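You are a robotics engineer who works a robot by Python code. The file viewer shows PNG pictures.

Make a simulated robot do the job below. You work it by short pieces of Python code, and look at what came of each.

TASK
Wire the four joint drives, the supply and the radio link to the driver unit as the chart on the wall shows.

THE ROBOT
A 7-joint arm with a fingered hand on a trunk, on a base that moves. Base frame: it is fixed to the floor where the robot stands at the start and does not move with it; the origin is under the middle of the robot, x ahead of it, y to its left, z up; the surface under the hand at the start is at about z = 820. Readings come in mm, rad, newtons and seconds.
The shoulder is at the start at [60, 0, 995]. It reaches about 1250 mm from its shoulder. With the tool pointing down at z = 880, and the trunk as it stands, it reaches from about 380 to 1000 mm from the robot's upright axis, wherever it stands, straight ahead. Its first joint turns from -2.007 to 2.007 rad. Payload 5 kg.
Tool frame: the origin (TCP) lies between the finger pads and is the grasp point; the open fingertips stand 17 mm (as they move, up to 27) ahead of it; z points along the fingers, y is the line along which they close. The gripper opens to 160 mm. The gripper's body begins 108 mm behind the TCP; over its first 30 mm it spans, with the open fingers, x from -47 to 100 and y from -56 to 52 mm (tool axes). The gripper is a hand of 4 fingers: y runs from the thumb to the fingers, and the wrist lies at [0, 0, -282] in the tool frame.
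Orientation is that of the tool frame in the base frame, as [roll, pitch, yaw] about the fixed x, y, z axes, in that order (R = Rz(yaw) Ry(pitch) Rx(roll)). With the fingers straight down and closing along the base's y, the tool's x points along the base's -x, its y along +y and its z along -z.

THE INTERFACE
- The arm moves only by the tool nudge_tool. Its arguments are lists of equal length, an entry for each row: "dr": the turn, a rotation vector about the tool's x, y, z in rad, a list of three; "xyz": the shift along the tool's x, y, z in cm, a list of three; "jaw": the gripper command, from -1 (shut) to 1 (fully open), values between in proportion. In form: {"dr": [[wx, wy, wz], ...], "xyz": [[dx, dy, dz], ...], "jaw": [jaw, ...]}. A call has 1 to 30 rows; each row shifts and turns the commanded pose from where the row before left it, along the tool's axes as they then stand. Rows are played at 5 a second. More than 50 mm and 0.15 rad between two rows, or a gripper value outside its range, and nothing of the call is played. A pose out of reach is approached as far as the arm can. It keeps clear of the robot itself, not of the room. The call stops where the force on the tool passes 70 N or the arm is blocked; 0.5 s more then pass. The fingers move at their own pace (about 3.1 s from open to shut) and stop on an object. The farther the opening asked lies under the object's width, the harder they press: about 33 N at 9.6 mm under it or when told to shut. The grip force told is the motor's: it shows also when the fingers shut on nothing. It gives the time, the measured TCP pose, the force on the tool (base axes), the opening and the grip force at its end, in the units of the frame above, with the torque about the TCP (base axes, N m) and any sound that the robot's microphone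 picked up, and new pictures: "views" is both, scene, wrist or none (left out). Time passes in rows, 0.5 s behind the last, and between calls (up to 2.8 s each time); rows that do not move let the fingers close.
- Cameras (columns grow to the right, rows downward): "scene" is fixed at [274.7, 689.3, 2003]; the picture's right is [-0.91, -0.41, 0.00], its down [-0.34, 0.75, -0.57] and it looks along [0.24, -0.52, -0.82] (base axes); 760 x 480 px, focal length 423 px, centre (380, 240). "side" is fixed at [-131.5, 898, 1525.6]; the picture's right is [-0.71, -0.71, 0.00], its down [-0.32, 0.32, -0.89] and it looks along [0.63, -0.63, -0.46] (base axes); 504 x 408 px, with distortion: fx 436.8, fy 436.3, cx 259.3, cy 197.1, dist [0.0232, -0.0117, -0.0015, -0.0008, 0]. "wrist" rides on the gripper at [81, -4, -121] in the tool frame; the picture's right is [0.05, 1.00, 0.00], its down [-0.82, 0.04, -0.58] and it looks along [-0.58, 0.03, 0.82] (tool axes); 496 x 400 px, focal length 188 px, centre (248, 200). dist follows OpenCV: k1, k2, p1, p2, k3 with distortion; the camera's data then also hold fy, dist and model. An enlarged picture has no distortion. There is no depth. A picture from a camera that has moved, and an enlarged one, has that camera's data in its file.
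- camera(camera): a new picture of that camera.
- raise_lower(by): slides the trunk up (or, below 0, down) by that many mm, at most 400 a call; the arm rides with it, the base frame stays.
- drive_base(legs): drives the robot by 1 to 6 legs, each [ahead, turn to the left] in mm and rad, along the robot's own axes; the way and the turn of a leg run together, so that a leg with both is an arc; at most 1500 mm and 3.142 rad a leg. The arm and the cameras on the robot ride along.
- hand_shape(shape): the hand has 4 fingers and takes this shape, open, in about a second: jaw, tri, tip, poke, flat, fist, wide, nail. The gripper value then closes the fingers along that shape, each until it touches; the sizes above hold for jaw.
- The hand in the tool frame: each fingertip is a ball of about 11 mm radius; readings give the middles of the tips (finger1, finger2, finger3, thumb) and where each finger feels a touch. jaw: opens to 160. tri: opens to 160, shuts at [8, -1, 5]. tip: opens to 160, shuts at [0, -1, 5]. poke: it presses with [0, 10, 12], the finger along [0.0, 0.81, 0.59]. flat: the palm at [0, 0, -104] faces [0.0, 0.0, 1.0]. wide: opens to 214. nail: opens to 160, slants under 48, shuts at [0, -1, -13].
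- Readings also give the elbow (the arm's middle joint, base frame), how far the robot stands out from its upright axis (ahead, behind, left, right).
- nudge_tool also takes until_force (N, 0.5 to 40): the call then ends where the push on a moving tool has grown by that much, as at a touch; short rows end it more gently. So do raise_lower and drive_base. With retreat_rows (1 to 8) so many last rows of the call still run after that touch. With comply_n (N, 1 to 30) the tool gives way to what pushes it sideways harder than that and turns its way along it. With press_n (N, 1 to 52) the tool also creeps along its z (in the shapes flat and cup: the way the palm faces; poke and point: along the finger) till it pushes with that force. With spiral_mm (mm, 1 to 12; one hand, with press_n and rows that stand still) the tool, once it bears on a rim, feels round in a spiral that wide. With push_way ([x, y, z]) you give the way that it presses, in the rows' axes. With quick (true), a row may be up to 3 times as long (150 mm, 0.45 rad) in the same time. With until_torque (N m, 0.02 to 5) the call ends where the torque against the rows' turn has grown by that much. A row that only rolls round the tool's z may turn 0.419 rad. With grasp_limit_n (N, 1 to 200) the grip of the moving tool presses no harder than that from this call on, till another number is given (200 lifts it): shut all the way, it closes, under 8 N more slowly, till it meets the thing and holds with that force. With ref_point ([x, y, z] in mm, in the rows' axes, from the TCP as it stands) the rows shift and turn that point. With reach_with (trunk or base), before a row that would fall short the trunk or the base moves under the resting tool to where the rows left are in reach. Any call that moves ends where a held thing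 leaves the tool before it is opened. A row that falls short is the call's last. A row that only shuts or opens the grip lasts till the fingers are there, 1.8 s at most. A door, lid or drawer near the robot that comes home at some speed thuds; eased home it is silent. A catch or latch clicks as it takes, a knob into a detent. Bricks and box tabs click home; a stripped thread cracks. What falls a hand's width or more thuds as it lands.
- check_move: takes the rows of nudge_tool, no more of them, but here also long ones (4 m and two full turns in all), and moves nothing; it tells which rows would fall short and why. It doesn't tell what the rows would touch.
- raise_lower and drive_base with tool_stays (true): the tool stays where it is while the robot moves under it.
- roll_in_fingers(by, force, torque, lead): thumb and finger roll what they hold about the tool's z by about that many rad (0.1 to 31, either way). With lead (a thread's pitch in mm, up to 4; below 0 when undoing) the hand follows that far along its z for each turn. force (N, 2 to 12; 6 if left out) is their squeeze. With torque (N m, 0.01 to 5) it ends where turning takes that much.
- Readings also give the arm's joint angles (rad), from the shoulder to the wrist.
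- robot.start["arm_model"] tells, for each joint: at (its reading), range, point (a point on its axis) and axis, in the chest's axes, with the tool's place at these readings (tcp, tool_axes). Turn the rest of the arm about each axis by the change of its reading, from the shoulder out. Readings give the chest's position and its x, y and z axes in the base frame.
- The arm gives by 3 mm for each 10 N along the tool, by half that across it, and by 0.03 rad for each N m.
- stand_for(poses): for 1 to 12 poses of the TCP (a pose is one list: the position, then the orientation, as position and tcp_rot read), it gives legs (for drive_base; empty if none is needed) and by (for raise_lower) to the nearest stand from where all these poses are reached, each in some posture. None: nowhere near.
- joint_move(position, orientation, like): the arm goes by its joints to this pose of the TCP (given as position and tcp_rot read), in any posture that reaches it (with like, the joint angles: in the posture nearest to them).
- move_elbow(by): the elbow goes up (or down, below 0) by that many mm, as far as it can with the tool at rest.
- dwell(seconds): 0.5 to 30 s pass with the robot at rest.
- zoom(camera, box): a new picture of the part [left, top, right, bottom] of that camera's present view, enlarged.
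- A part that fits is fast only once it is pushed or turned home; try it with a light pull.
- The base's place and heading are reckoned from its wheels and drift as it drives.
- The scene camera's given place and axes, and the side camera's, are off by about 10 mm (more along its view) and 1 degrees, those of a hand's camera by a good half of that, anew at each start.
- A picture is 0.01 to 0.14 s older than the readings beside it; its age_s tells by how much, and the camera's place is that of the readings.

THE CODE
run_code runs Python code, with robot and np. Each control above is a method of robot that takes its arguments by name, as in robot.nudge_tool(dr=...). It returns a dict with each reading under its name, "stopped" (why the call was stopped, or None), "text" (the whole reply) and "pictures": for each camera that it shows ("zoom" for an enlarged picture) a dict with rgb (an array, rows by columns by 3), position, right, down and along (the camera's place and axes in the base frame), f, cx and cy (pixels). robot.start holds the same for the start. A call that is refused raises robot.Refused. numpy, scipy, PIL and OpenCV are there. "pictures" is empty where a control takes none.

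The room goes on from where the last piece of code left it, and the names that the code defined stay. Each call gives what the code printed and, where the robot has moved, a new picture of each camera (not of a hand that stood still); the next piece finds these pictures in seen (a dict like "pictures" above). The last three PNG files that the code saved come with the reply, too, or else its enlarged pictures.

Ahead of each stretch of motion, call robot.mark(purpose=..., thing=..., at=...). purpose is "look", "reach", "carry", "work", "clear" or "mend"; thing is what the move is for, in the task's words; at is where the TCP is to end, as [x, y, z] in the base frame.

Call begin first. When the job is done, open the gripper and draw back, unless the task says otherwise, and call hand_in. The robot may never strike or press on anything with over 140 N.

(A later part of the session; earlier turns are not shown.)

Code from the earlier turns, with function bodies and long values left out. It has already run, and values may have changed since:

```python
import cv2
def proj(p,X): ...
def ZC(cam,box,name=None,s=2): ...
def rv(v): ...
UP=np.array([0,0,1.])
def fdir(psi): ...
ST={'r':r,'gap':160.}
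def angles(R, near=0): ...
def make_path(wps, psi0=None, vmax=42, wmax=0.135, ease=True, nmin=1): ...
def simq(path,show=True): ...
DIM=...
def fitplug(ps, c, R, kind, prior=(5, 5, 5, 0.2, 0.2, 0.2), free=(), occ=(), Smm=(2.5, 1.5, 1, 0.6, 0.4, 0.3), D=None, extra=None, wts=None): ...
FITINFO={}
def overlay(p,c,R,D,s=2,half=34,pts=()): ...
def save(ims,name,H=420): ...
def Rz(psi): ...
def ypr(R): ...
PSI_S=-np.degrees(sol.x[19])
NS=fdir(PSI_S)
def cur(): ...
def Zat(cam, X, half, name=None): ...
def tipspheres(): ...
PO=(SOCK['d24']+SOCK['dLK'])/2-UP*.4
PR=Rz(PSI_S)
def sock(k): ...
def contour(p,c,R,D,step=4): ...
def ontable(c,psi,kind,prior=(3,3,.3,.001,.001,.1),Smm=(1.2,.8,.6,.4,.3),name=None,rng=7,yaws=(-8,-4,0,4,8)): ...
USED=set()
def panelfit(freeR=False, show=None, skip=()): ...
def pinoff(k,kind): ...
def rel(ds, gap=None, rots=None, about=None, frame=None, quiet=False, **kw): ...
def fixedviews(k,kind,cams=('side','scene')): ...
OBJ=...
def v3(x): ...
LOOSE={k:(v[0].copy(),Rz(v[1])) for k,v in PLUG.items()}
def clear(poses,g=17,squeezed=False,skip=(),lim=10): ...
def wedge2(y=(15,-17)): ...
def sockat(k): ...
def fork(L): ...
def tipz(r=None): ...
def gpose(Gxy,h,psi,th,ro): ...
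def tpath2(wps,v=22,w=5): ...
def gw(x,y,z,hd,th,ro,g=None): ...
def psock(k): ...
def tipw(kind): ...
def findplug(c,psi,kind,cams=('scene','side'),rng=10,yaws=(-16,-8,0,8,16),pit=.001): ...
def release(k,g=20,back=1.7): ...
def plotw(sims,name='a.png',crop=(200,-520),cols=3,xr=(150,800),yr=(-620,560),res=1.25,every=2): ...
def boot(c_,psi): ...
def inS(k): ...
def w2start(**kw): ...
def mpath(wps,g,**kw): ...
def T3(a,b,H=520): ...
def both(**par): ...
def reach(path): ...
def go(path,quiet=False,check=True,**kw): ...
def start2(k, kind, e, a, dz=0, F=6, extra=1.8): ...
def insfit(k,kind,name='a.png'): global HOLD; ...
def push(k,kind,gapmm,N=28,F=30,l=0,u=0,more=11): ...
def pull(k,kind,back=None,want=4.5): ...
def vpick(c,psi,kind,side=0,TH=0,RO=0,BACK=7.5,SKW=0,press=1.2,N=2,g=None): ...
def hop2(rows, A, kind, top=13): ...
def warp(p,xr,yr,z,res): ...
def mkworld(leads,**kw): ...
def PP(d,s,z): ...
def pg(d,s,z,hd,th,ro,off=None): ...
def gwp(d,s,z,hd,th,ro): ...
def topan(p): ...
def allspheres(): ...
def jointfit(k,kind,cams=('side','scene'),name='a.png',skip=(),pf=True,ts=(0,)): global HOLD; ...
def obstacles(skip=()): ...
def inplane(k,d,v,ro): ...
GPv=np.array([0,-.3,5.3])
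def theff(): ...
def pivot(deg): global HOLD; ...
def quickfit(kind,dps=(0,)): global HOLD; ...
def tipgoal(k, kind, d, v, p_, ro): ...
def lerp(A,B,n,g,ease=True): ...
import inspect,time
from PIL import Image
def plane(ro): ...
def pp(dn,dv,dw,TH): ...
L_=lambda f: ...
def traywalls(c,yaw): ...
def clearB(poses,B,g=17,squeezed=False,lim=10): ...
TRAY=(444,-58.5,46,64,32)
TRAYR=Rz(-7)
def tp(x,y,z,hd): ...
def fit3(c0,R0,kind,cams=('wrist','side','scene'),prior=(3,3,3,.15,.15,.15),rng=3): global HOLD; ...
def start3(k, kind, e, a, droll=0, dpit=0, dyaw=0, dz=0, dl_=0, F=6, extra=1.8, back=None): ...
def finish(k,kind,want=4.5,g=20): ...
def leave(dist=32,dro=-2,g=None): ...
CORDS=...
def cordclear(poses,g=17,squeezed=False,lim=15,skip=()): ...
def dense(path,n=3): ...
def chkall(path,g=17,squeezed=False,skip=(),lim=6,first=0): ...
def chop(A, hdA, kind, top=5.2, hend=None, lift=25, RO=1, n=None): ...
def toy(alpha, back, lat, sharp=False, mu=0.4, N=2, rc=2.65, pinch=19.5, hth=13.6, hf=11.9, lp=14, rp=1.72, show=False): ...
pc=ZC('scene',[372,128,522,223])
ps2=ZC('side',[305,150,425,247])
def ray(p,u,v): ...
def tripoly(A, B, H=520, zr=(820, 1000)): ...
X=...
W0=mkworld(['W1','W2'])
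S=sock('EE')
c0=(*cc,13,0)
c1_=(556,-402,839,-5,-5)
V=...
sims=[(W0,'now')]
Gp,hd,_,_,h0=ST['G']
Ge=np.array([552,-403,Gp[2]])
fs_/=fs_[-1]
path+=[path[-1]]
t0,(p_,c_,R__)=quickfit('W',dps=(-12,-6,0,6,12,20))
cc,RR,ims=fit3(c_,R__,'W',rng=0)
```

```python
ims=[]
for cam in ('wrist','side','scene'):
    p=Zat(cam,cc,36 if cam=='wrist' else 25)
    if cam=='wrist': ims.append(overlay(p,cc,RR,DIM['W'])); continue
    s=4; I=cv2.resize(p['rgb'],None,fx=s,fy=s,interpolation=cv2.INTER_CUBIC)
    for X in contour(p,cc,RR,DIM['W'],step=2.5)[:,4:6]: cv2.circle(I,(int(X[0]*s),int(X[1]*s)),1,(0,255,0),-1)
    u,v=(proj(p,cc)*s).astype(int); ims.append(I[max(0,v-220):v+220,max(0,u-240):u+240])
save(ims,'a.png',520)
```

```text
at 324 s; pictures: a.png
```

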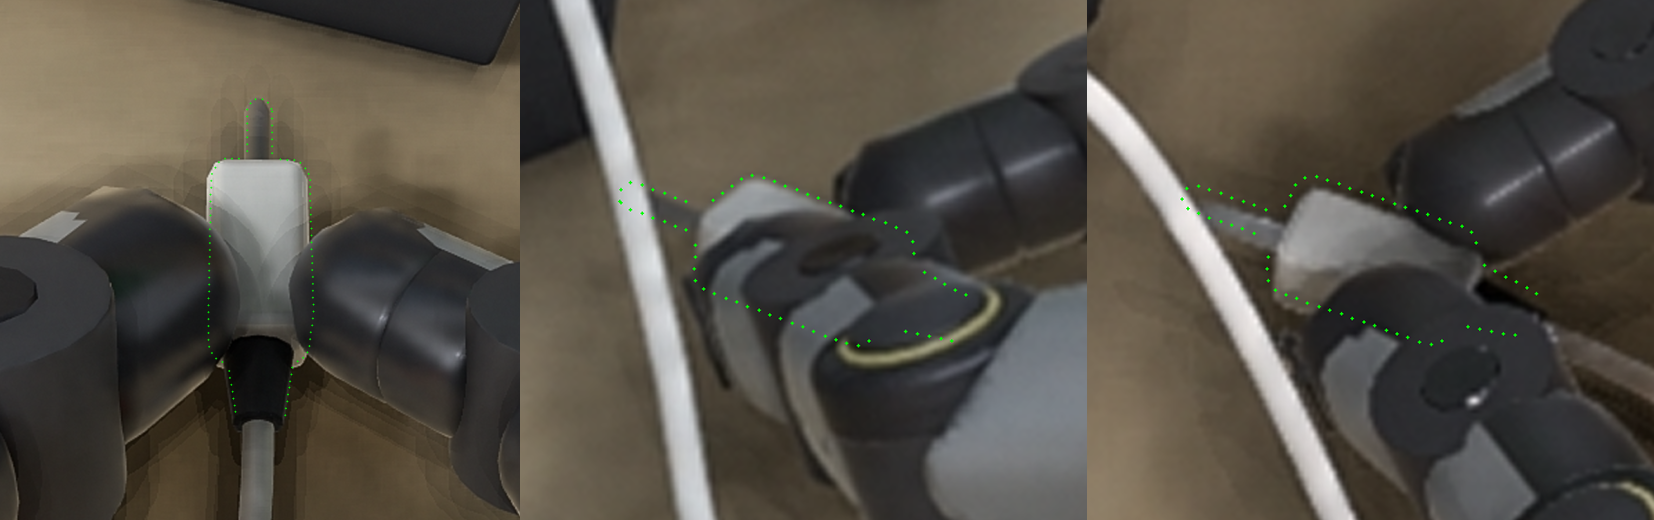

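```python
P_,R_=cur(); ims=[]; T=np.array([[0,13,6.2],[0,-16,4.]])
for cam in ('side','scene'):
    p=Zat(cam,cc,25); s=5; I=cv2.resize(p['rgb'],None,fx=s,fy=s,interpolation=cv2.INTER_CUBIC); I=np.clip(I*1.5,0,255).astype(np.uint8)
    for X in contour(p,c_,R__,DIM['W'],step=2.5)[:,4:6]: cv2.circle(I,(int(X[0]*s),int(X[1]*s)),1,(0,255,0),-1)
    for t_,r_ in zip(T,(10.5,12)):
        X=P_+R_@t_; u,v=proj(p,X)*s; rr=r_*p['f']*s/((X-p['position'])@p['along']); cv2.circle(I,(int(u),int(v)),int(rr),(255,255,0),1)
    u,v=(proj(p,cc)*s).astype(int); ims.append(I[max(0,v-320):v+260,max(0,u-280):u+380])
save(ims,'a.png',620)
p=Zat('wrist',cc,30); occ=tipspheres()
for dz in (-5,-2.5,0,2.5):
    c0=c_+R__[:,2]*dz; c1x,R1x,_=fitplug([p],c0,R__,'W',prior=(2,2,2,.05,.1,.1),occ=occ,Smm=(1,.7,.5,.35),extra=lambda c,R: np.array([(c-c0)@R__[:,2]/.05]))
    _,C,E,wg,sc=FITINFO['obs'][0]; e=np.abs(((C[:,4:6]-E)*C[:,6:8]).sum(1))/sc; print(dz,c1x.round(1),ypr(R1x).round(1),'score %.3f'%((wg*np.exp(-(e/.15)**2)).sum()/len(C)))
```

```text
-5 [ 560.3 -404.7  833. ] [ 1.5 -3.7 -8.6] score 0.273
-2.5 [ 560.6 -404.   835.4] [-0.2  2.5 -8. ] score 0.475
0 [ 559.  -403.6  837.9] [-1.1  7.6 -9. ] score 0.413
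2.5 [ 557.6 -403.3  840.5] [ -1.8   9.5 -11.1] score 0.195
at 329 s; pictures: a.png
```

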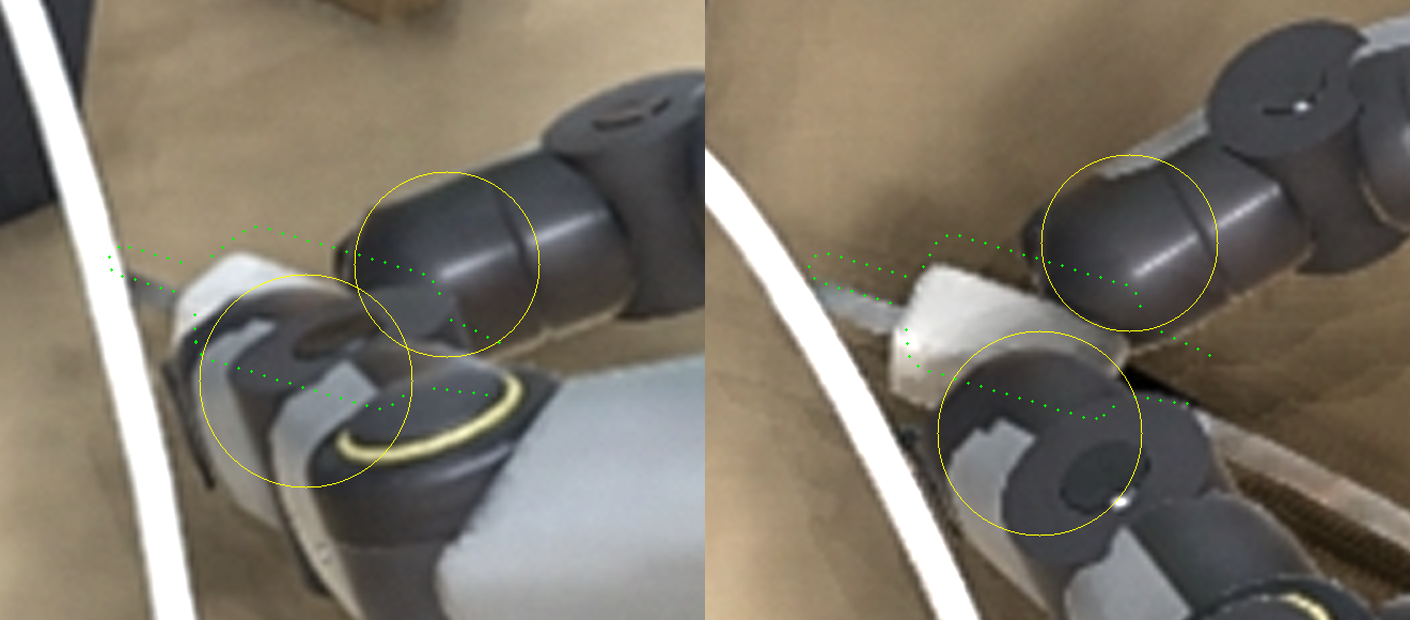

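```python
def start4(k,kind,e,a,ro,F=7,scan=1.6):
    # touch just under the hole, slide up into it, then bring the pinch onto the socket's axis
    P_,R_=cur(); tip=tipw(kind); Lp=np.linalg.norm(tip-(P_+R_@GPv)); r_=np.radians(ro); v=np.array([0,np.sin(r_),np.cos(r_)]); X=np.array([1.,0,0])
    base=-np.array(e); n=base[0]; lat=base*[0,1,1]; free=DIM[kind]['lp']*.42; m0=int(max(1,np.ceil(np.linalg.norm(base-X*1.5-v*scan)/7)))
    ds=[X*(n-1.5)*((i/m0) if n>1.5 else 1)+(lat-v*scan)*min(1,i/m0*1.3) for i in range(1,m0+1)]
    ds+=[base+X*x+v*s for x,s in ((-.8,-scan),(.9,-scan),(1.5,-scan*.3),(2.1,scan*.5),(2.7,scan))]
    sw=np.array([0,a[1],a[2]])*Lp; m=int(np.clip(np.ceil(np.linalg.norm(sw-v*scan)/2.2),2,9))
    for i in range(1,m+1): f_=i/m; ds.append(base+X*(2.7+(free-2.7)*f_-(1-a[0])*Lp*(1-(1-f_)**2))+v*scan*(1-f_)+sw*f_)
    return rel([d.tolist() for d in ds],until_force=F)
P_,R_=cur(); cx,Rx=np.array([560.4,-404,835.8]),Rz(-.4)@rv(np.array([0,np.radians(3.5),0]))@rv(np.array([np.radians(-8),0,0])); HOLD=(R_.T@(cx-P_),R_.T@Rx); wedge2(); pivot(7); print(theff())
ST['pan']=(PO,PR); RO=35; Pt,Rt=tipgoal('EE','W',6,0,56-theff(),RO); a_=angles(Rt)
wps=[gw(553,-400,895,-5,64,14),gw(548,-365,988,-6,60,22),gw(566,-275,992,-7,58,30),(Pt-NS*14+UP*12,*a_,0),(Pt,*a_,0)]
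path=[(*ST['cmd'],0)]+mpath(wps,0,vmax=36); chkall(path,g=9,squeezed=True,first=2)
if reach(path):
    robot.mark(purpose='carry',thing='white lead, plug for ELBOW ENC',at=sockat('EE'))
    r=go(path,check=False,grasp_limit_n=8); t1=time.time()
    panelfit(skip=('EE',)); t0,(p_,c_,R__)=quickfit('W',dps=(-5,3,11)); e,a=pinoff('EE','W'); print('thinking %.1f s'%(time.time()-t1))
    save([overlay(p_,c_,R__,DIM['W'])]+fixedviews('EE','W'),'a.png',480)
```

```text
over top: finger -2.1 thumb -2.8 | from front: 22.2 21.8
62.16887784160673
13 rows {} {}
13 rows: every row is in reach
t 334.7 P [ 600.3 -201.5  949.6] ang [-8.1 56.2 34.8] F [1.6, 0.0, -0.5] T [-0.01, 0.0, -0.02] gap 6.3 grip 7.9 stop None
    fingertips: [[30.2, 94.8, 5.3], [0.3, 12.8, 6.3], [-30.5, 98.4, 3.3], [0.0, -15.0, 4.0]]
    touch: [-, [-0.2, 3.9, 5.0], -, [-0.2, -9.2, 4.1]]
    joint angles: [0.635, 1.443, 0.291, 2.218, 0.052, -1.604, 0.579]
    elbow: [466.4, -288.6, 1484.7]
    joints allow a turn about the tool's z of: [2.269, -4.014]
    off aim [-0.38 -1.64 -1.29] [ 0.2  -0.39 -0.07]
panel shift [ 0.17 -0.89 -0.07] turn [ 0.02 -0.02 -0.05] R 7.13 SE:48/0.04 EM:48/0.03 WM:48/0.02 dEB:48/0.04
quick: score 0.52 th_eff 63.1   over top: finger -2.1 thumb -2.8 | from front: 22.2 21.2
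EE pin tip: in -6.72 left -0.51 up -1.75 | yaw 0.3 pitch(up) -8.5
thinking 7.7 s
at 336 s; pictures: scene, wrist, side, a.png
```

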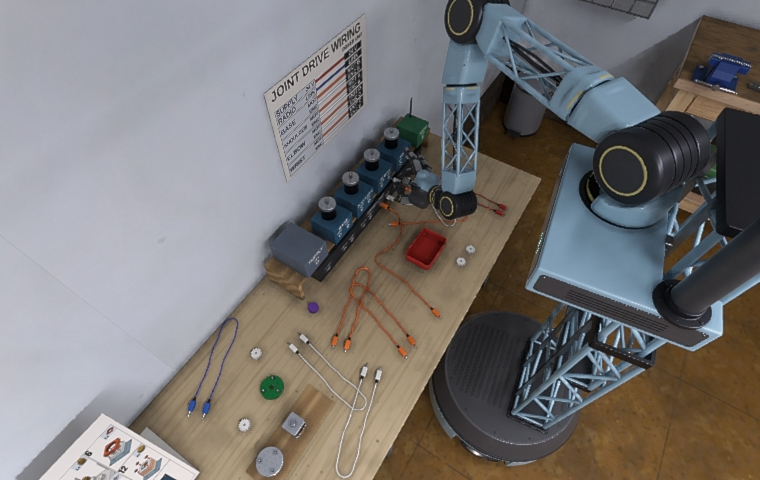

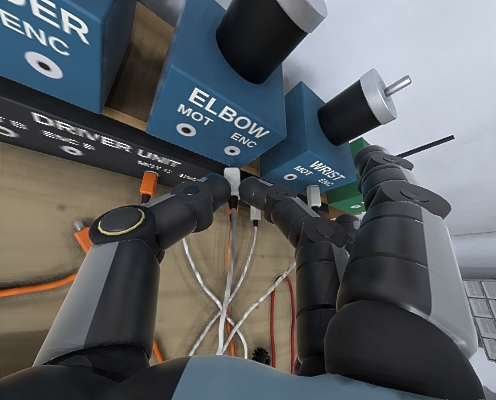

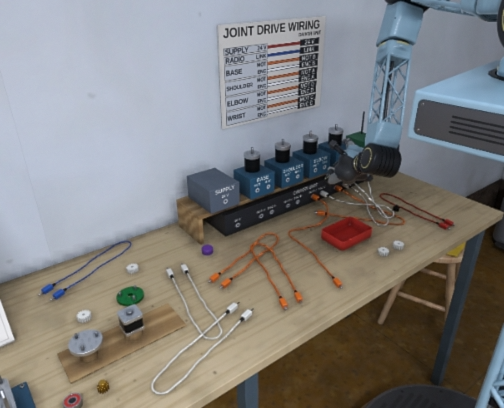

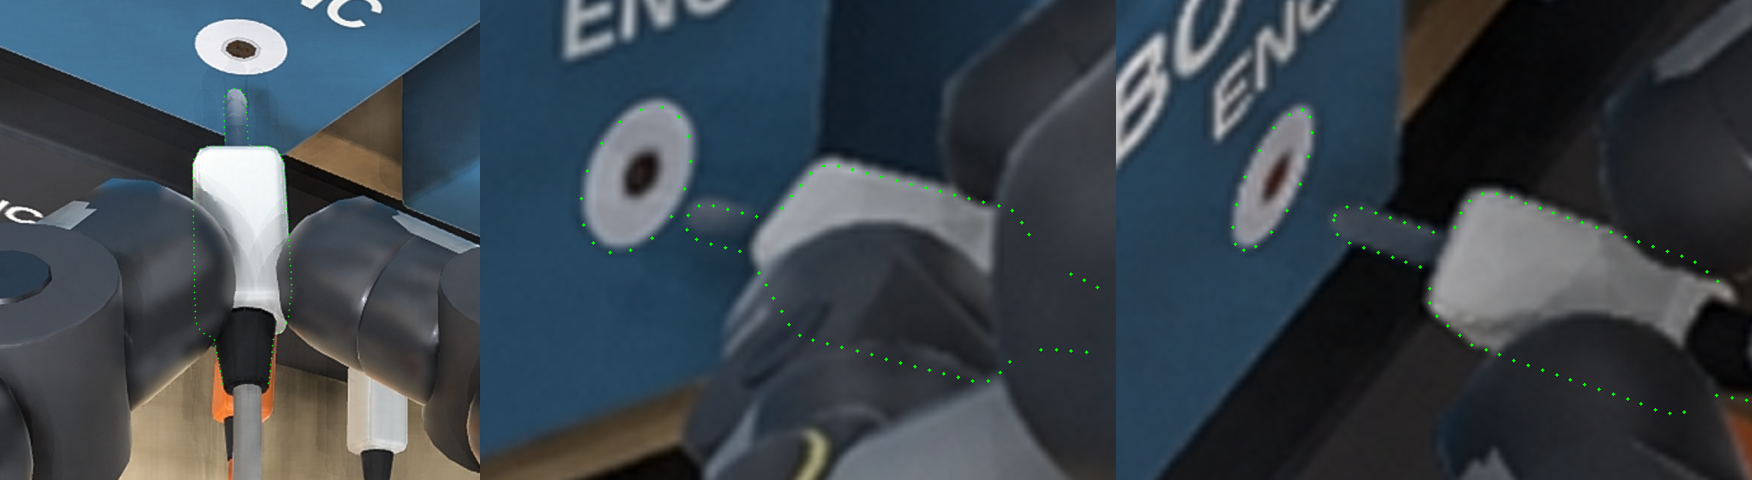

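```python
t0,(p_,c_,R__)=quickfit('W'); e,a=pinoff('EE','W')
robot.mark(purpose='work',thing='white plug into ELBOW ENC: start the pin',at=sockat('EE'))
r=start4('EE','W',e,a,RO,scan=.7); g_=insfit('EE','W')
```

```text
quick: score 0.54 th_eff 62.3   over top: finger -2.1 thumb -2.9 | from front: 22.9 21.4
EE pin tip: in -6.19 left 0.14 up -1.60 | yaw 1.3 pitch(up) -8.2
t 341.3 P [ 612.2 -202.5  945. ] ang [-8.  56.2 34.7] F [-2.7, -0.8, 1.3] T [-0.03, -0.09, -0.03] gap 5.5 grip 8.1 stop None
    fingertips: [[30.2, 94.8, 5.3], [0.3, 12.8, 6.3], [-30.5, 98.4, 3.3], [0.0, -15.0, 4.0]]
    touch: [-, [0.2, 3.6, 5.0], -, [-1.1, -8.4, 3.6]]
    joint angles: [0.628, 1.445, 0.298, 2.196, 0.061, -1.585, 0.576]
    elbow: [470.8, -284.6, 1482.3]
    joints allow a turn about the tool's z of: [2.094, -4.014]
    F panel [-2.6 -1.2  1.3]
panel shift [-0.5   0.51  1.19] turn [ 0.03 -0.49 -0.01] R 7.13 SE:48/0.05 EM:48/0.08 WM:48/0.06 dEB:32/0.25
EE body to face 8.00 mm | yaw 0.3 pitch(up) 0.1 tool c [ 2.04 -1.29 16.44]
   over top: finger -0.7 thumb -2.8 | from front: 22.7 24.4
at 343 s; pictures: scene, wrist, side, a.png
```

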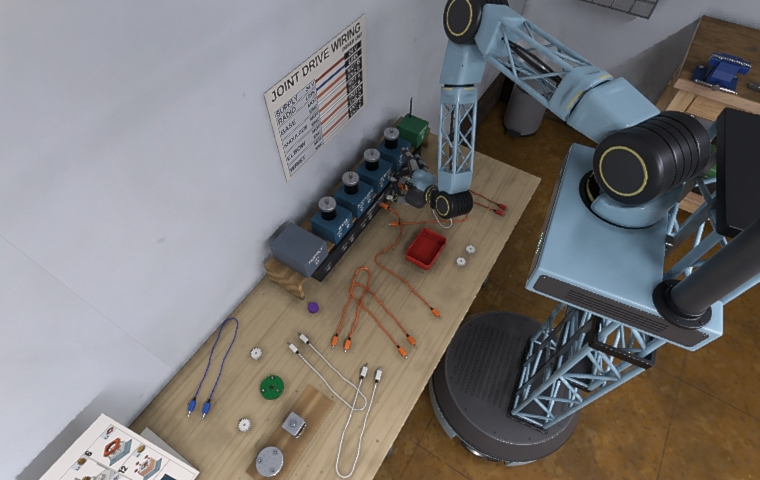

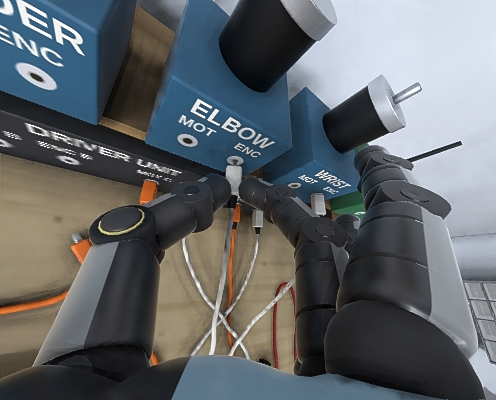

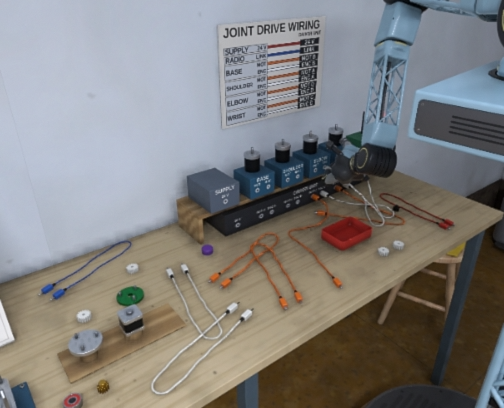

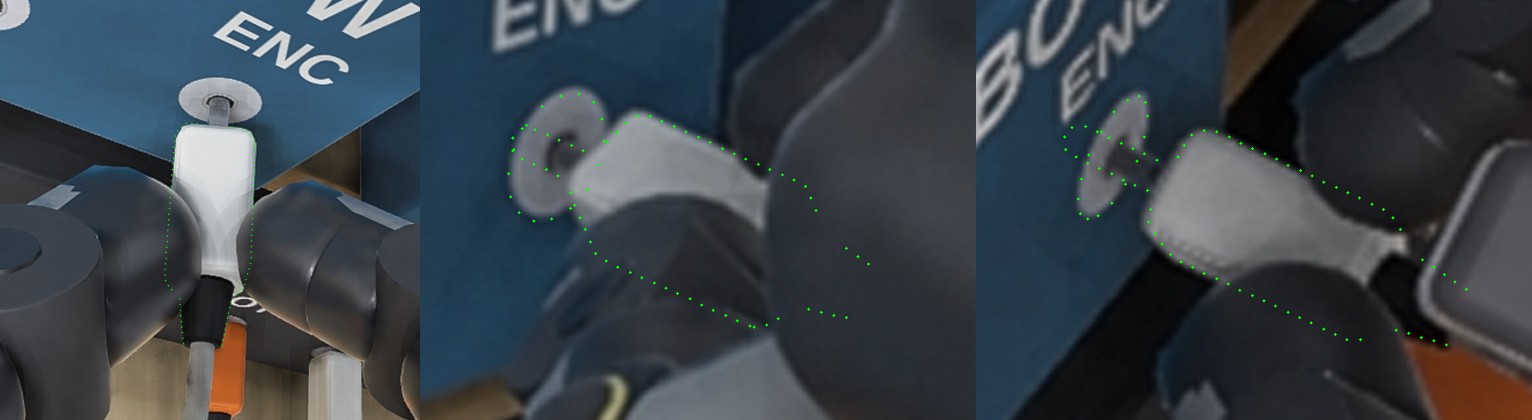

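```python
vv=np.array([0,np.sin(np.radians(RO)),np.cos(np.radians(RO))]); X_=np.array([1.,0,0])
r=rel([(X_*x-vv*s).tolist() for x,s in ((0,.3),(.7,1.6),(1.6,3.2),(2.5,4.6),(3,5.2),(3,4.4))],grasp_limit_n=2,until_force=9)
g_=insfit('EE','W')
```

```text
t 347.6 P [ 613.2 -204.9  941.5] ang [-7.9 56.1 34.7] F [-2.5, 1.0, 0.8] T [0.0, -0.01, 0.01] gap 5.5 grip 1.7 stop None
    fingertips: [[30.6, 115.2, -6.5], [-0.3, 12.9, 7.4], [-29.6, 115.2, -6.5], [0.0, -15.0, 4.0]]
    touch: [-, [-0.3, 5.4, 6.2], -, [0.2, -7.8, 4.5]]
    joint angles: [0.63, 1.447, 0.295, 2.183, 0.056, -1.573, 0.576]
    elbow: [472.5, -283.7, 1484.7]
    joints allow a turn about the tool's z of: [2.094, -4.014]
    F panel [-2.6  0.7  0.8]
panel shift [-0.77 -0.43 -0.02] turn [ 0.08 -0.   -0.07] R 7.13 SE:48/0.04 EM:48/0.02 WM:48/0.03 dEB:48/0.04
EE body to face 8.30 mm | yaw 0.1 pitch(up) 2.1 tool c [ 3.24 -1.68 11.15]
   over top: finger -5.3 thumb -5.8 | from front: 18.7 21.0
at 348 s; pictures: scene, wrist, side, a.png
```

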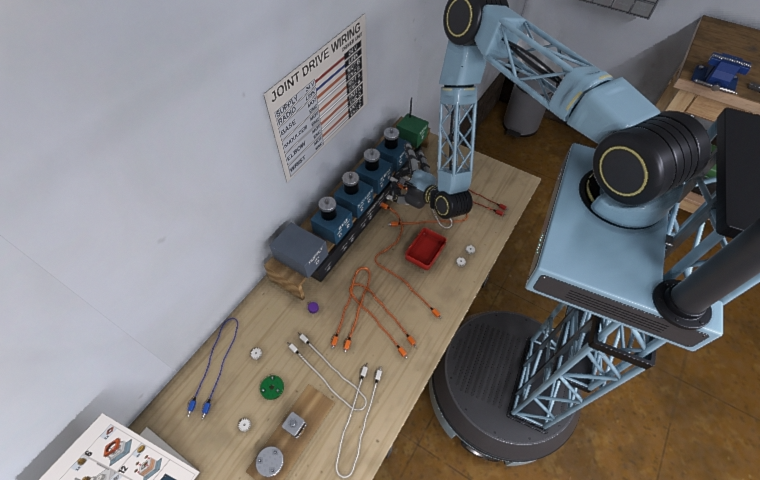

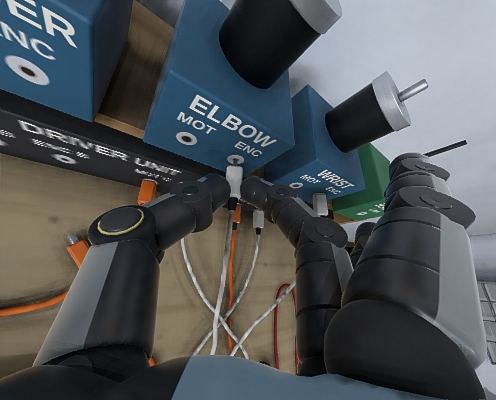

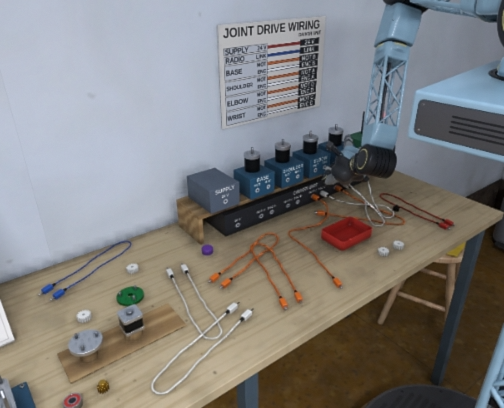

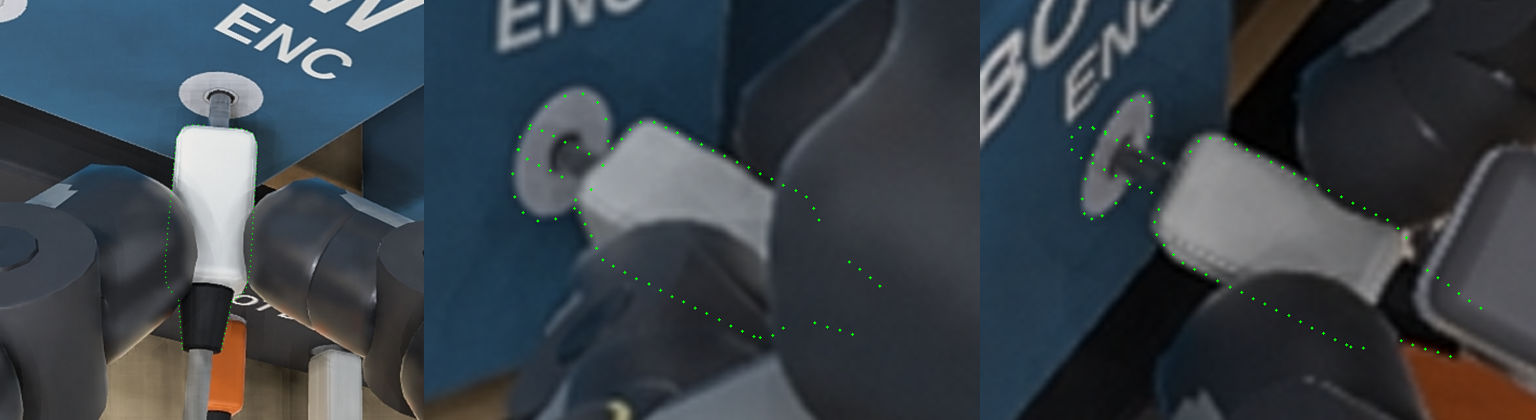

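```python
def home(k,kind,gapmm,N=22,more=8.5,l=0,u=0,want=5):
    r,g_=push(k,kind,gapmm,N=N,more=more,l=l,u=u)
    if 'snap' not in r['text'] or g_>.8: print('no snap or gap left',g_); return False
    F0=-(PR.T@np.array(r['force']))[0]
    F_,im=pull(k,kind,back=(F0+want)*.57)
    gp=lambda: (psock(k)-(cur()[0]+cur()[1]@(HOLD[0]+HOLD[1][:,0]*13)))@NS
    if F_<2.5 and gp()<1: F_,im=pull(k,kind,back=(want-F_)*.42)
    save([im],'b.png',400)
    if F_>2.5 and gp()<.8:
        r=release(k,g=20,back=F_*.45); USED.add(k); ST['cmd']=cur(); print('held %.1f N; let go'%F_,r['finger_gap'],sorted(USED)); return True
    print('NOT confirmed',F_,gp()); return False
home('EE','W',8.3,l=.3,u=.7)
```

```text
t 349.6 P [ 623.7 -204.9  944.1] ang [-8.  55.8 34.7] F [-18.2, 3.8, 3.2] T [-0.02, 0.09, -0.04] gap 6.5 grip 21.8 stop None
    fingertips: [[30.1, 99.6, 3.0], [-0.2, 12.1, 6.0], [-29.0, 94.9, 3.7], [-0.4, -14.8, 3.2]]
    touch: [-, [0.5, 4.4, 5.9], -, [0.3, -8.2, 3.0]]
    joint angles: [0.625, 1.436, 0.304, 2.169, 0.072, -1.548, 0.571]
    elbow: [474.6, -283.7, 1484.8]
    joints allow a turn about the tool's z of: [2.094, -4.014]
    heard: snap
    F panel [-18.5   1.3   3.2]
panel shift [-0.82 -0.7  -0.36] turn [0.07 0.1  0.  ] R 7.14 SE:44/0.04 EM:48/0.02 WM:22/0.03 dEB:48/0.02
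EE body to face -1.18 mm | yaw 0.4 pitch(up) 0.1 tool c [ 2.57 -1.25 12.21]
   over top: finger -4.4 thumb -4.7 | from front: 19.6 21.1
t 350.8 back 13.4 pull [5.1 1.  2.2] []
panel shift [ 0.43 -0.83  0.09] turn [0.06 0.   0.03] R 7.13 SE:48/0.04 EM:48/0.02 WM:24/0.03 dEB:48/0.04
EE body to face -1.16 mm | yaw 0.8 pitch(up) 0.6 tool c [ 3.27 -1.59 13.74]
held 5.1 N; let go 22.1 ['EE', 'WE', 'dEC', 'dED', 'dMC', 'dMD']
at 353 s; pictures: scene, wrist, side, a.png, b.png
```

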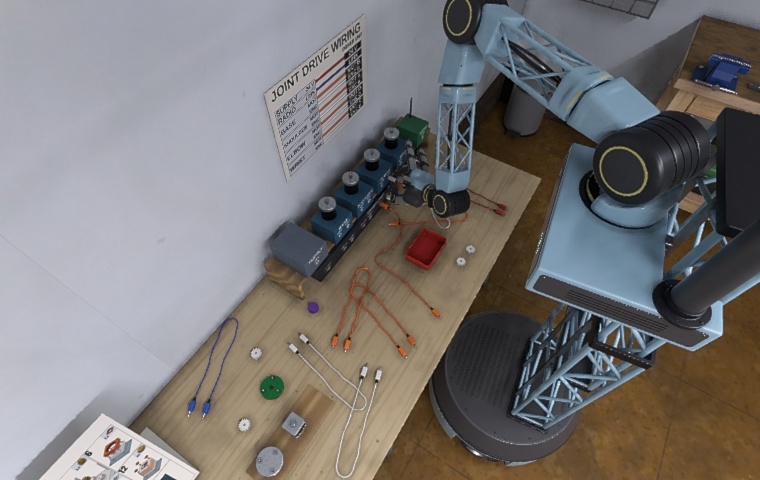

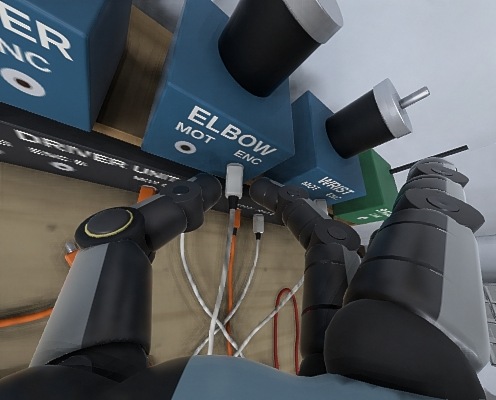

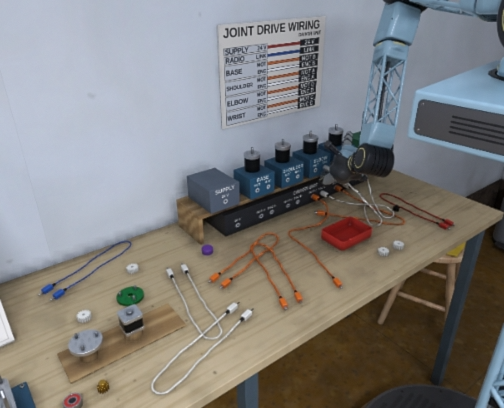

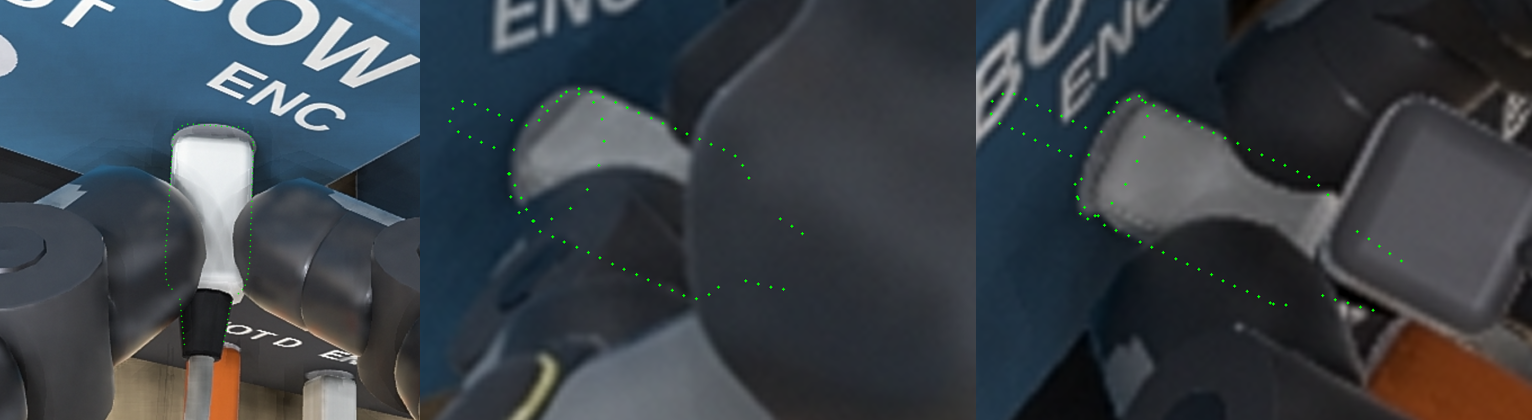

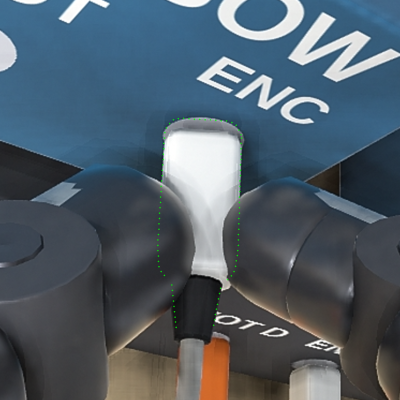

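```python
CORDS['W1up']=np.array([(611,-204,937),(592,-203,933),(570,-206,908),(545,-213,878),(515,-225,850),(480,-240,833),(450,-250,828)],float)
CORDS['O2lo']=np.array([(617,-157,844),(600,-156,842),(580,-149,838),(562,-133,833),(551,-105,826),(547,-60,823)],float)
print(LOOSE['O1a'][0]); cO1,psO1,ims=findplug(LOOSE['O1a'][0],30,'O',cams=('side','scene')); save(ims,'a.png',400)
G=cO1-fdir(psO1)*6.5; hd=psO1+171
wps=[leave(36,0),gw(560,-150,985,5,35,22,18),gw(500,-70,985,75,8,8,16.8),gw(510,-60,975,160,0,5,16.8),gw(560,-108,935,hd-3,0,5,16.8),gw(G[0],G[1],866,hd,0,3,16.8)]
p1=make_path(wps,vmax=42,wmax=.147); chkall(p1,g=18,lim=9,first=1); reach(p1); o=simq(p1)
pk=[(*gpose(G,h,hd,0,1),17) for h in (30,20,13)]; print(clear([q[:2] for q in pk],skip=('O1a','table'),lim=12),cordclear([q[:2] for q in pk]))
for th in (-50,-58,-66,-75):
  for ro in (-30,-36):
    print(th,ro,clear([pg(d,-39,938.3,PSI_S+180,th,ro,off=0) for d in (32,25,19)],g=9,squeezed=True,skip=('O1a',),lim=6),cordclear([pg(d,-39,938.3,PSI_S+180,th,ro,off=0) for d in (32,19)],9,True,lim=8))
```

```text
[ 580.9075 -116.2552  826.3614]
found [ 580.9 -116.2  826.4] [30.7 -0.   0. ]
31 rows {} {'W1up/tprox': 9.7, 'W1up/tMCP': 6.5, 'W1up/tmid': 11.7}
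31 rows: every row is in reach
[[ 0.62  1.44  0.29  2.21  0.06 -1.6   0.59  0.  ]
 [ 0.64  1.22  0.36  2.4   0.2  -1.27  0.6   0.  ]
 [ 0.62  1.05  0.32  2.43  0.14 -0.78  0.45  0.  ]
 [ 0.52  0.97  0.24  2.4   0.04 -0.47  0.25  0.  ]
 [ 0.4   0.93  0.15  2.36 -0.09 -0.28  0.06  0.  ]
 [ 0.31  0.92  0.09  2.32 -0.27 -0.18 -0.14  0.  ]
 [ 0.24  0.92  0.04  2.3  -0.46 -0.13 -0.33  0.  ]
 [ 0.21  0.93  0.02  2.27 -0.66 -0.11 -0.54  0.  ]
 [ 0.28  0.95  0.09  2.22 -0.9  -0.02 -0.76  0.  ]
 [ 0.53  1.06  0.31  2.06 -1.12  0.22 -1.11  0.  ]
 [ 0.43  1.2   0.2   1.93 -1.18  0.16 -1.13  0.  ]]
[ 0.43  1.2   0.2   1.93 -1.18  0.16 -1.13  0.  ] max step 0.2
{'tray/f1': -4.5} {'W1up/tMCP': 13.0, 'O2lo/tnail': 0.7, 'O2lo/ttip': -6.7, 'O2lo/tmid': 0.7, 'O2lo/tDIP': 2.6, 'O2lo/ftip': 6.0}
-50 -30 {'module/f3': -7.6, 'shelf/f3': 0.5, 'module/tnail': 3.8} {}
-50 -36 {'driver/f3': -1.3, 'module/f3': -1.1, 'shelf/f3': 0.6, 'module/tnail': 3.8} {}
-58 -30 {'module/f3': -5.8, 'shelf/f3': 4.1, 'module/tnail': 3.5} {}
-58 -36 {'driver/f3': 1.5, 'module/f3': 0.8, 'shelf/f3': 4.1, 'module/tnail': 3.5} {}
-66 -30 {'module/f3': -2.1, 'module/tnail': 3.6} {}
-66 -36 {'driver/f3': 4.5, 'module/f3': 2.2, 'module/tnail': 3.6} {}
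-75 -30 {'EE/ttip': 5.4, 'EEboot/tDIP': 5.2, 'module/f3': 2.5, 'module/tnail': 3.9} {'W1up/tDIP': 7.4}
-75 -36 {'module/f3': 5.1, 'module/tnail': 3.9} {}
at 353 s; pictures: scene, wrist, side, a.png
```

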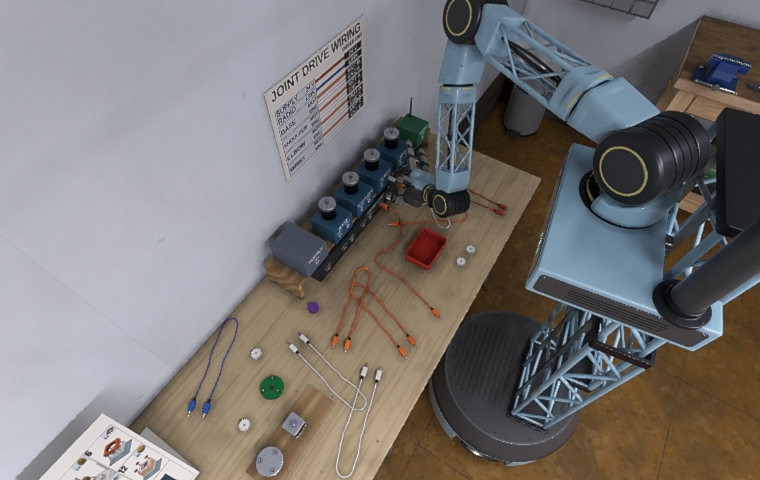

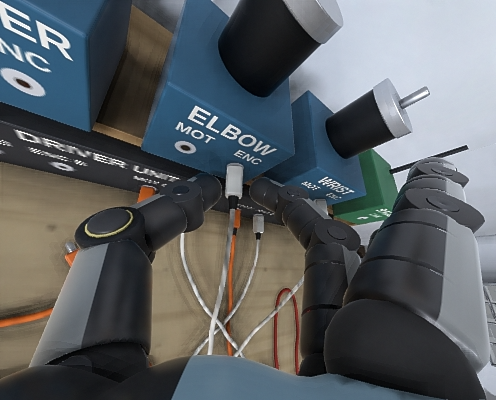

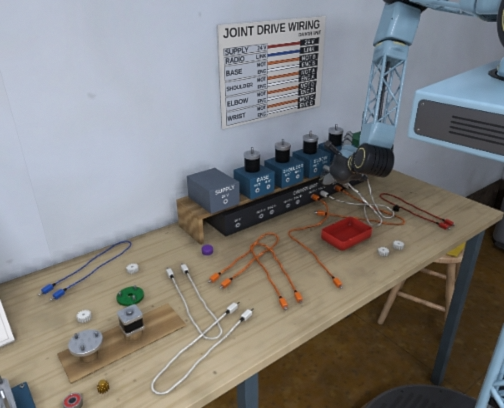

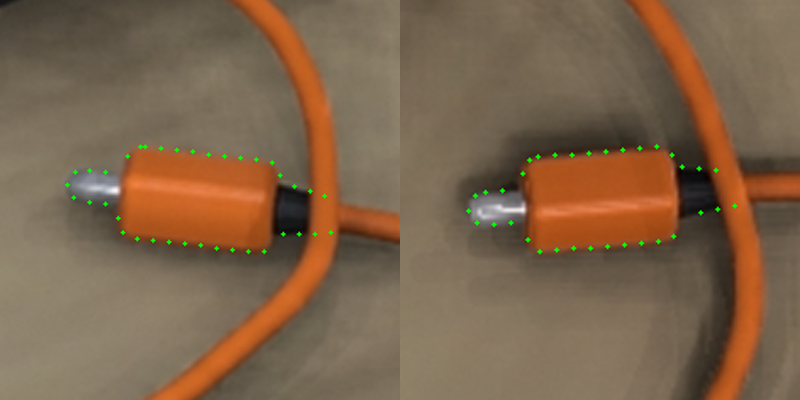

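```python
robot.mark(purpose='reach',thing='orange lead of MOT D, loose plug',at=[575,-120,839])
hd=200; Gh=cO1+fdir(psO1)*3
wps=[leave(36,0),gw(560,-150,985,5,35,22,18),gw(500,-70,985,75,8,8,16.8),gw(510,-60,975,160,0,5,16.8),gw(563,-100,935,hd-3,0,5,16.8),gw(Gh[0],Gh[1],864,hd,0,3,16.8)]
p1=make_path(wps,vmax=42,wmax=.147); chkall(p1,g=18,lim=9,first=1)
r=go(p1+[p1[-1]])
cO1,psO1,im=ontable(cO1,psO1,'O'); pw=ZC('wrist',[110,40,390,266]); mw=warp(pw,(480,660),(-200,60),822.6,.3); save([im,mw],'a.png',600)
pc=ZC('scene',[345,175,455,244]); m1=warp(pc,(460,680),(-200,160),822.6,.35); Image.fromarray(m1).save('b.png')
```

```text
31 rows {} {'W1up/tMCP': 11.7}
32 rows: every row is in reach
t 359.9 P [ 582.  -114.8  870. ] ang [-160.2    0.4    3.3] F [0.7, -0.2, -0.8] T [0.03, -0.03, -0.01] gap 17.4 grip 0.0 stop None
    fingertips: [[29.7, 123.8, -14.6], [0.2, 18.5, 5.6], [-29.4, 125.2, -14.6], [0.1, -21.5, 4.0]]
    joint angles: [0.429, 1.203, 0.211, 1.908, -1.089, 0.178, -1.182]
    elbow: [500.1, -192.6, 1599.0]
    joints allow a turn about the tool's z of: [6.283, -2.094]
    off aim [-2.14  0.22 -0.14] [ 0.15  0.75 -0.16]
on table [ 580.3  -116.54  826.31] [30.7 -0.   0. ]
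at 360 s; pictures: scene, wrist, side, a.png, b.png
```

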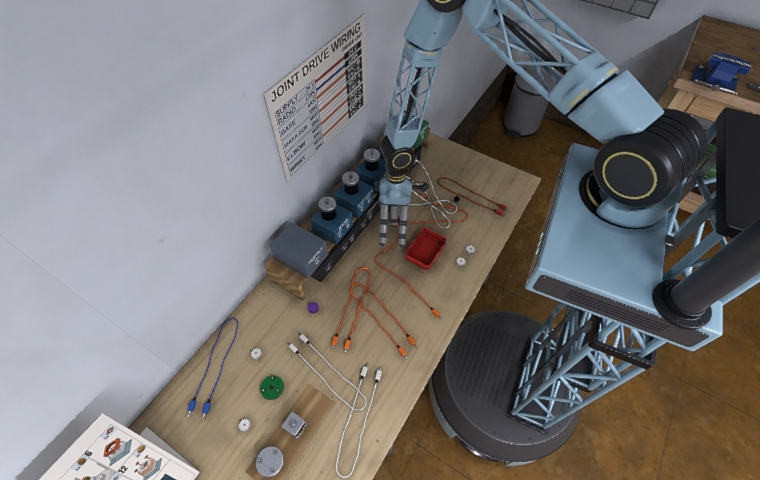

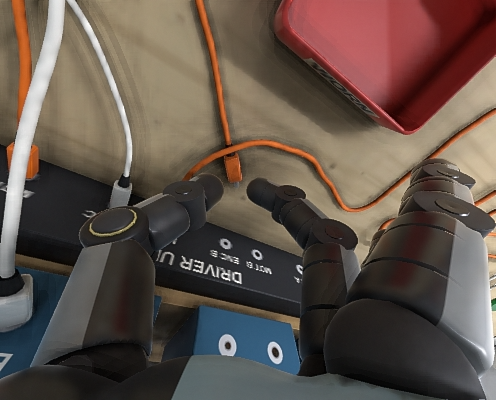

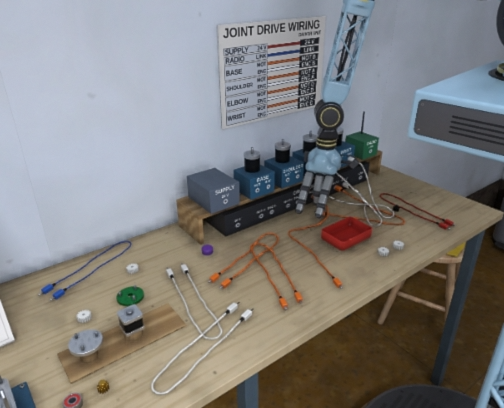

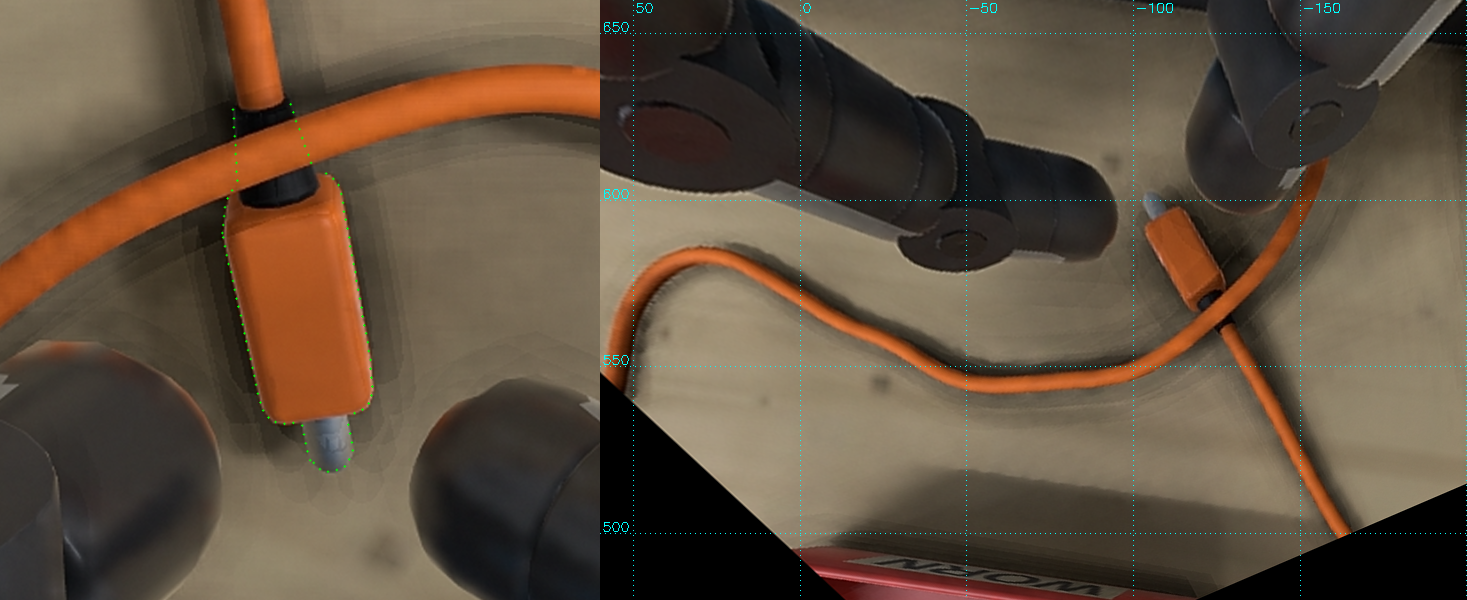

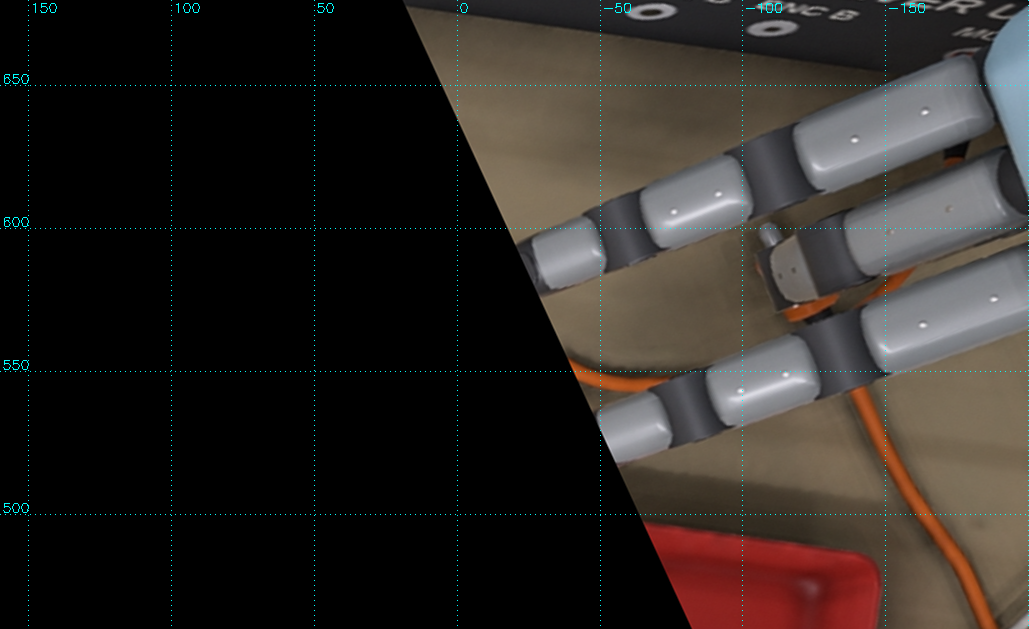

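```python
cB,psB,_=findplug((335,135),160,'O',cams=('scene','side')); LOOSE['O2b']=(cB,Rz(psB))
W0=mkworld(['O1','O2'],n=27)
W0.put('O1',Rz(psO1),[boot(cO1,psO1),(530,-146,823),(500,-163,823),(470,-180,823),(440,-198,823),(400,-213,823),(372,-232,823),(363,-252,823),(375,-271,823),(410,-274,823),(470,-269,824),(540,-267,834),boot(inS('dMD')[0],PSI_S)],Rz(PSI_S))
W0.put('O2',Rz(PSI_S),[boot(inS('dMC')[0],PSI_S),(595,-153,841),(581,-147,838),(568,-138,835),(556,-122,833),(548,-100,828),(544,-60,823),(548,-40,823),(562,-13,823),(580,18,823),(583,32,823),(572,49,823),(545,56,823),(500,63,823),(460,73,823),(420,96,823),(380,116,823),boot(cB,psB)],Rz(psB))
W0.fix('O1b',*inS('dMD')); W0.fix('O2a',*inS('dMC')); W0.fix('O1a',cO1+UP*.4,Rz(psO1)); W0.step(500); W0.hits={}
def tp(x,y,h,hd,pit=0): return (x+6.5*np.cos(np.radians(hd)),y+6.5*np.sin(np.radians(hd)),820.2+h,hd,pit)
a0_=tp(574.7,-119.9,6.9,30.7)
V={'drag':[a0_,tp(578,-80,7.5,33),tp(578,-42,7,40)],
   'rest':[a0_,tp(578,-80,7.5,33),tp(578,-42,7,40),tp(577,-40,14,41),tp(564,-16,14,45),tp(562,-13,12,45)],
   'far':[a0_,tp(580,-80,7.5,33),tp(590,-20,7,45),tp(589,-18,14,45),tp(575,6,14,45),tp(574,8,12,45)]}
sims=[(W0,'now')]
for k,w in V.items():
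    W=fork(W0); W.run('O1a',tpath2(w,v=15)); W.step(200); W.report(['O2b'],k); sims.append((W,k))
def plotz(sims,xr,yr,res=.6,name='a.png',cols=2):
    ims=[]; px=lambda X: np.stack([(yr[1]-X[...,1])/res,(xr[1]-X[...,0])/res],-1).astype(np.int32)
    for W,title in sims:
        im=np.full((int((xr[1]-xr[0])/res),int((yr[1]-yr[0])/res),3),60,np.uint8)
        for x in range(-(-xr[0]//50)*50,xr[1],50): v=min(int((xr[1]-x)/res),len(im)-1); im[v,::5]=(0,200,200); cv2.putText(im,str(x),(2,v-2),0,.4,(0,255,255),1)
        for y in range(-(-yr[0]//50)*50,yr[1],50): u=min(int((yr[1]-y)/res),im.shape[1]-1); im[::5,u]=(0,200,200); cv2.putText(im,str(y),(u+2,12),0,.4,(0,255,255),1)
        cv2.polylines(im,[px(np.array([np.array([*TRAY[:2],0])+TRAYR@[a*44,b*63,0] for a,b in ((1,1),(1,-1),(-1,-1),(-1,1))]))],True,(200,40,40),2); cv2.line(im,tuple(px(PP(0,-319,0))),tuple(px(PP(0,319,0))),(0,0,0),2)
        for nm,(x,y,r_,h) in OBJ.items(): cv2.circle(im,tuple(px(np.array([x,y,0.]))),int(r_/res),(180,120,255),1)
        cols_=[(255,200,0),(255,90,0),(255,255,255),(140,220,255),(120,255,120),(255,120,255)]
        segs=[(a_[2]+b_[2],a_,b_,i) for i,nm in enumerate(W.leads) for X in [W.line(nm)] for a_,b_ in zip(X[:-1],X[1:])]
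        for z,a_,b_,i in sorted(segs,key=lambda t:t[0]): cv2.line(im,tuple(px(a_)),tuple(px(b_)),(0,0,0),int(7/res),cv2.LINE_AA) if False else None; cv2.line(im,tuple(px(a_)),tuple(px(b_)),cols_[i],max(2,int((3.5 if z<1720 else 6)/res)),cv2.LINE_AA)
        for p in W.eq:
            c_,R_=W.pose(p); cv2.arrowedLine(im,tuple(px(c_-R_[:,0]*22)),tuple(px(c_+R_[:,0]*24)),(0,255,255) if W.d.eq_active[W.eq[p]] else (255,0,255),2,cv2.LINE_AA,0,.3)
        cv2.putText(im,title,(5,im.shape[0]-8),0,.55,(255,255,255),2); ims.append(im)
    while len(ims)%cols: ims.append(ims[0]*0)
    Image.fromarray(np.vstack([np.hstack(ims[i:i+cols]) for i in range(0,len(ims),cols)])).save(name)
plotz(sims,(400,690),(-290,130))
```

```text
found [335.8 137.3 826.3] [154.8  -0.    0. ]
drag O2b [335 138 827] [152   0   0] {}
rest O2b [332 140 827] [149   0   0] {'tray': 0.015}
far O2b [329 142 827] [148   0   0] {'tray': 0.019}
at 360 s; pictures: a.png
```

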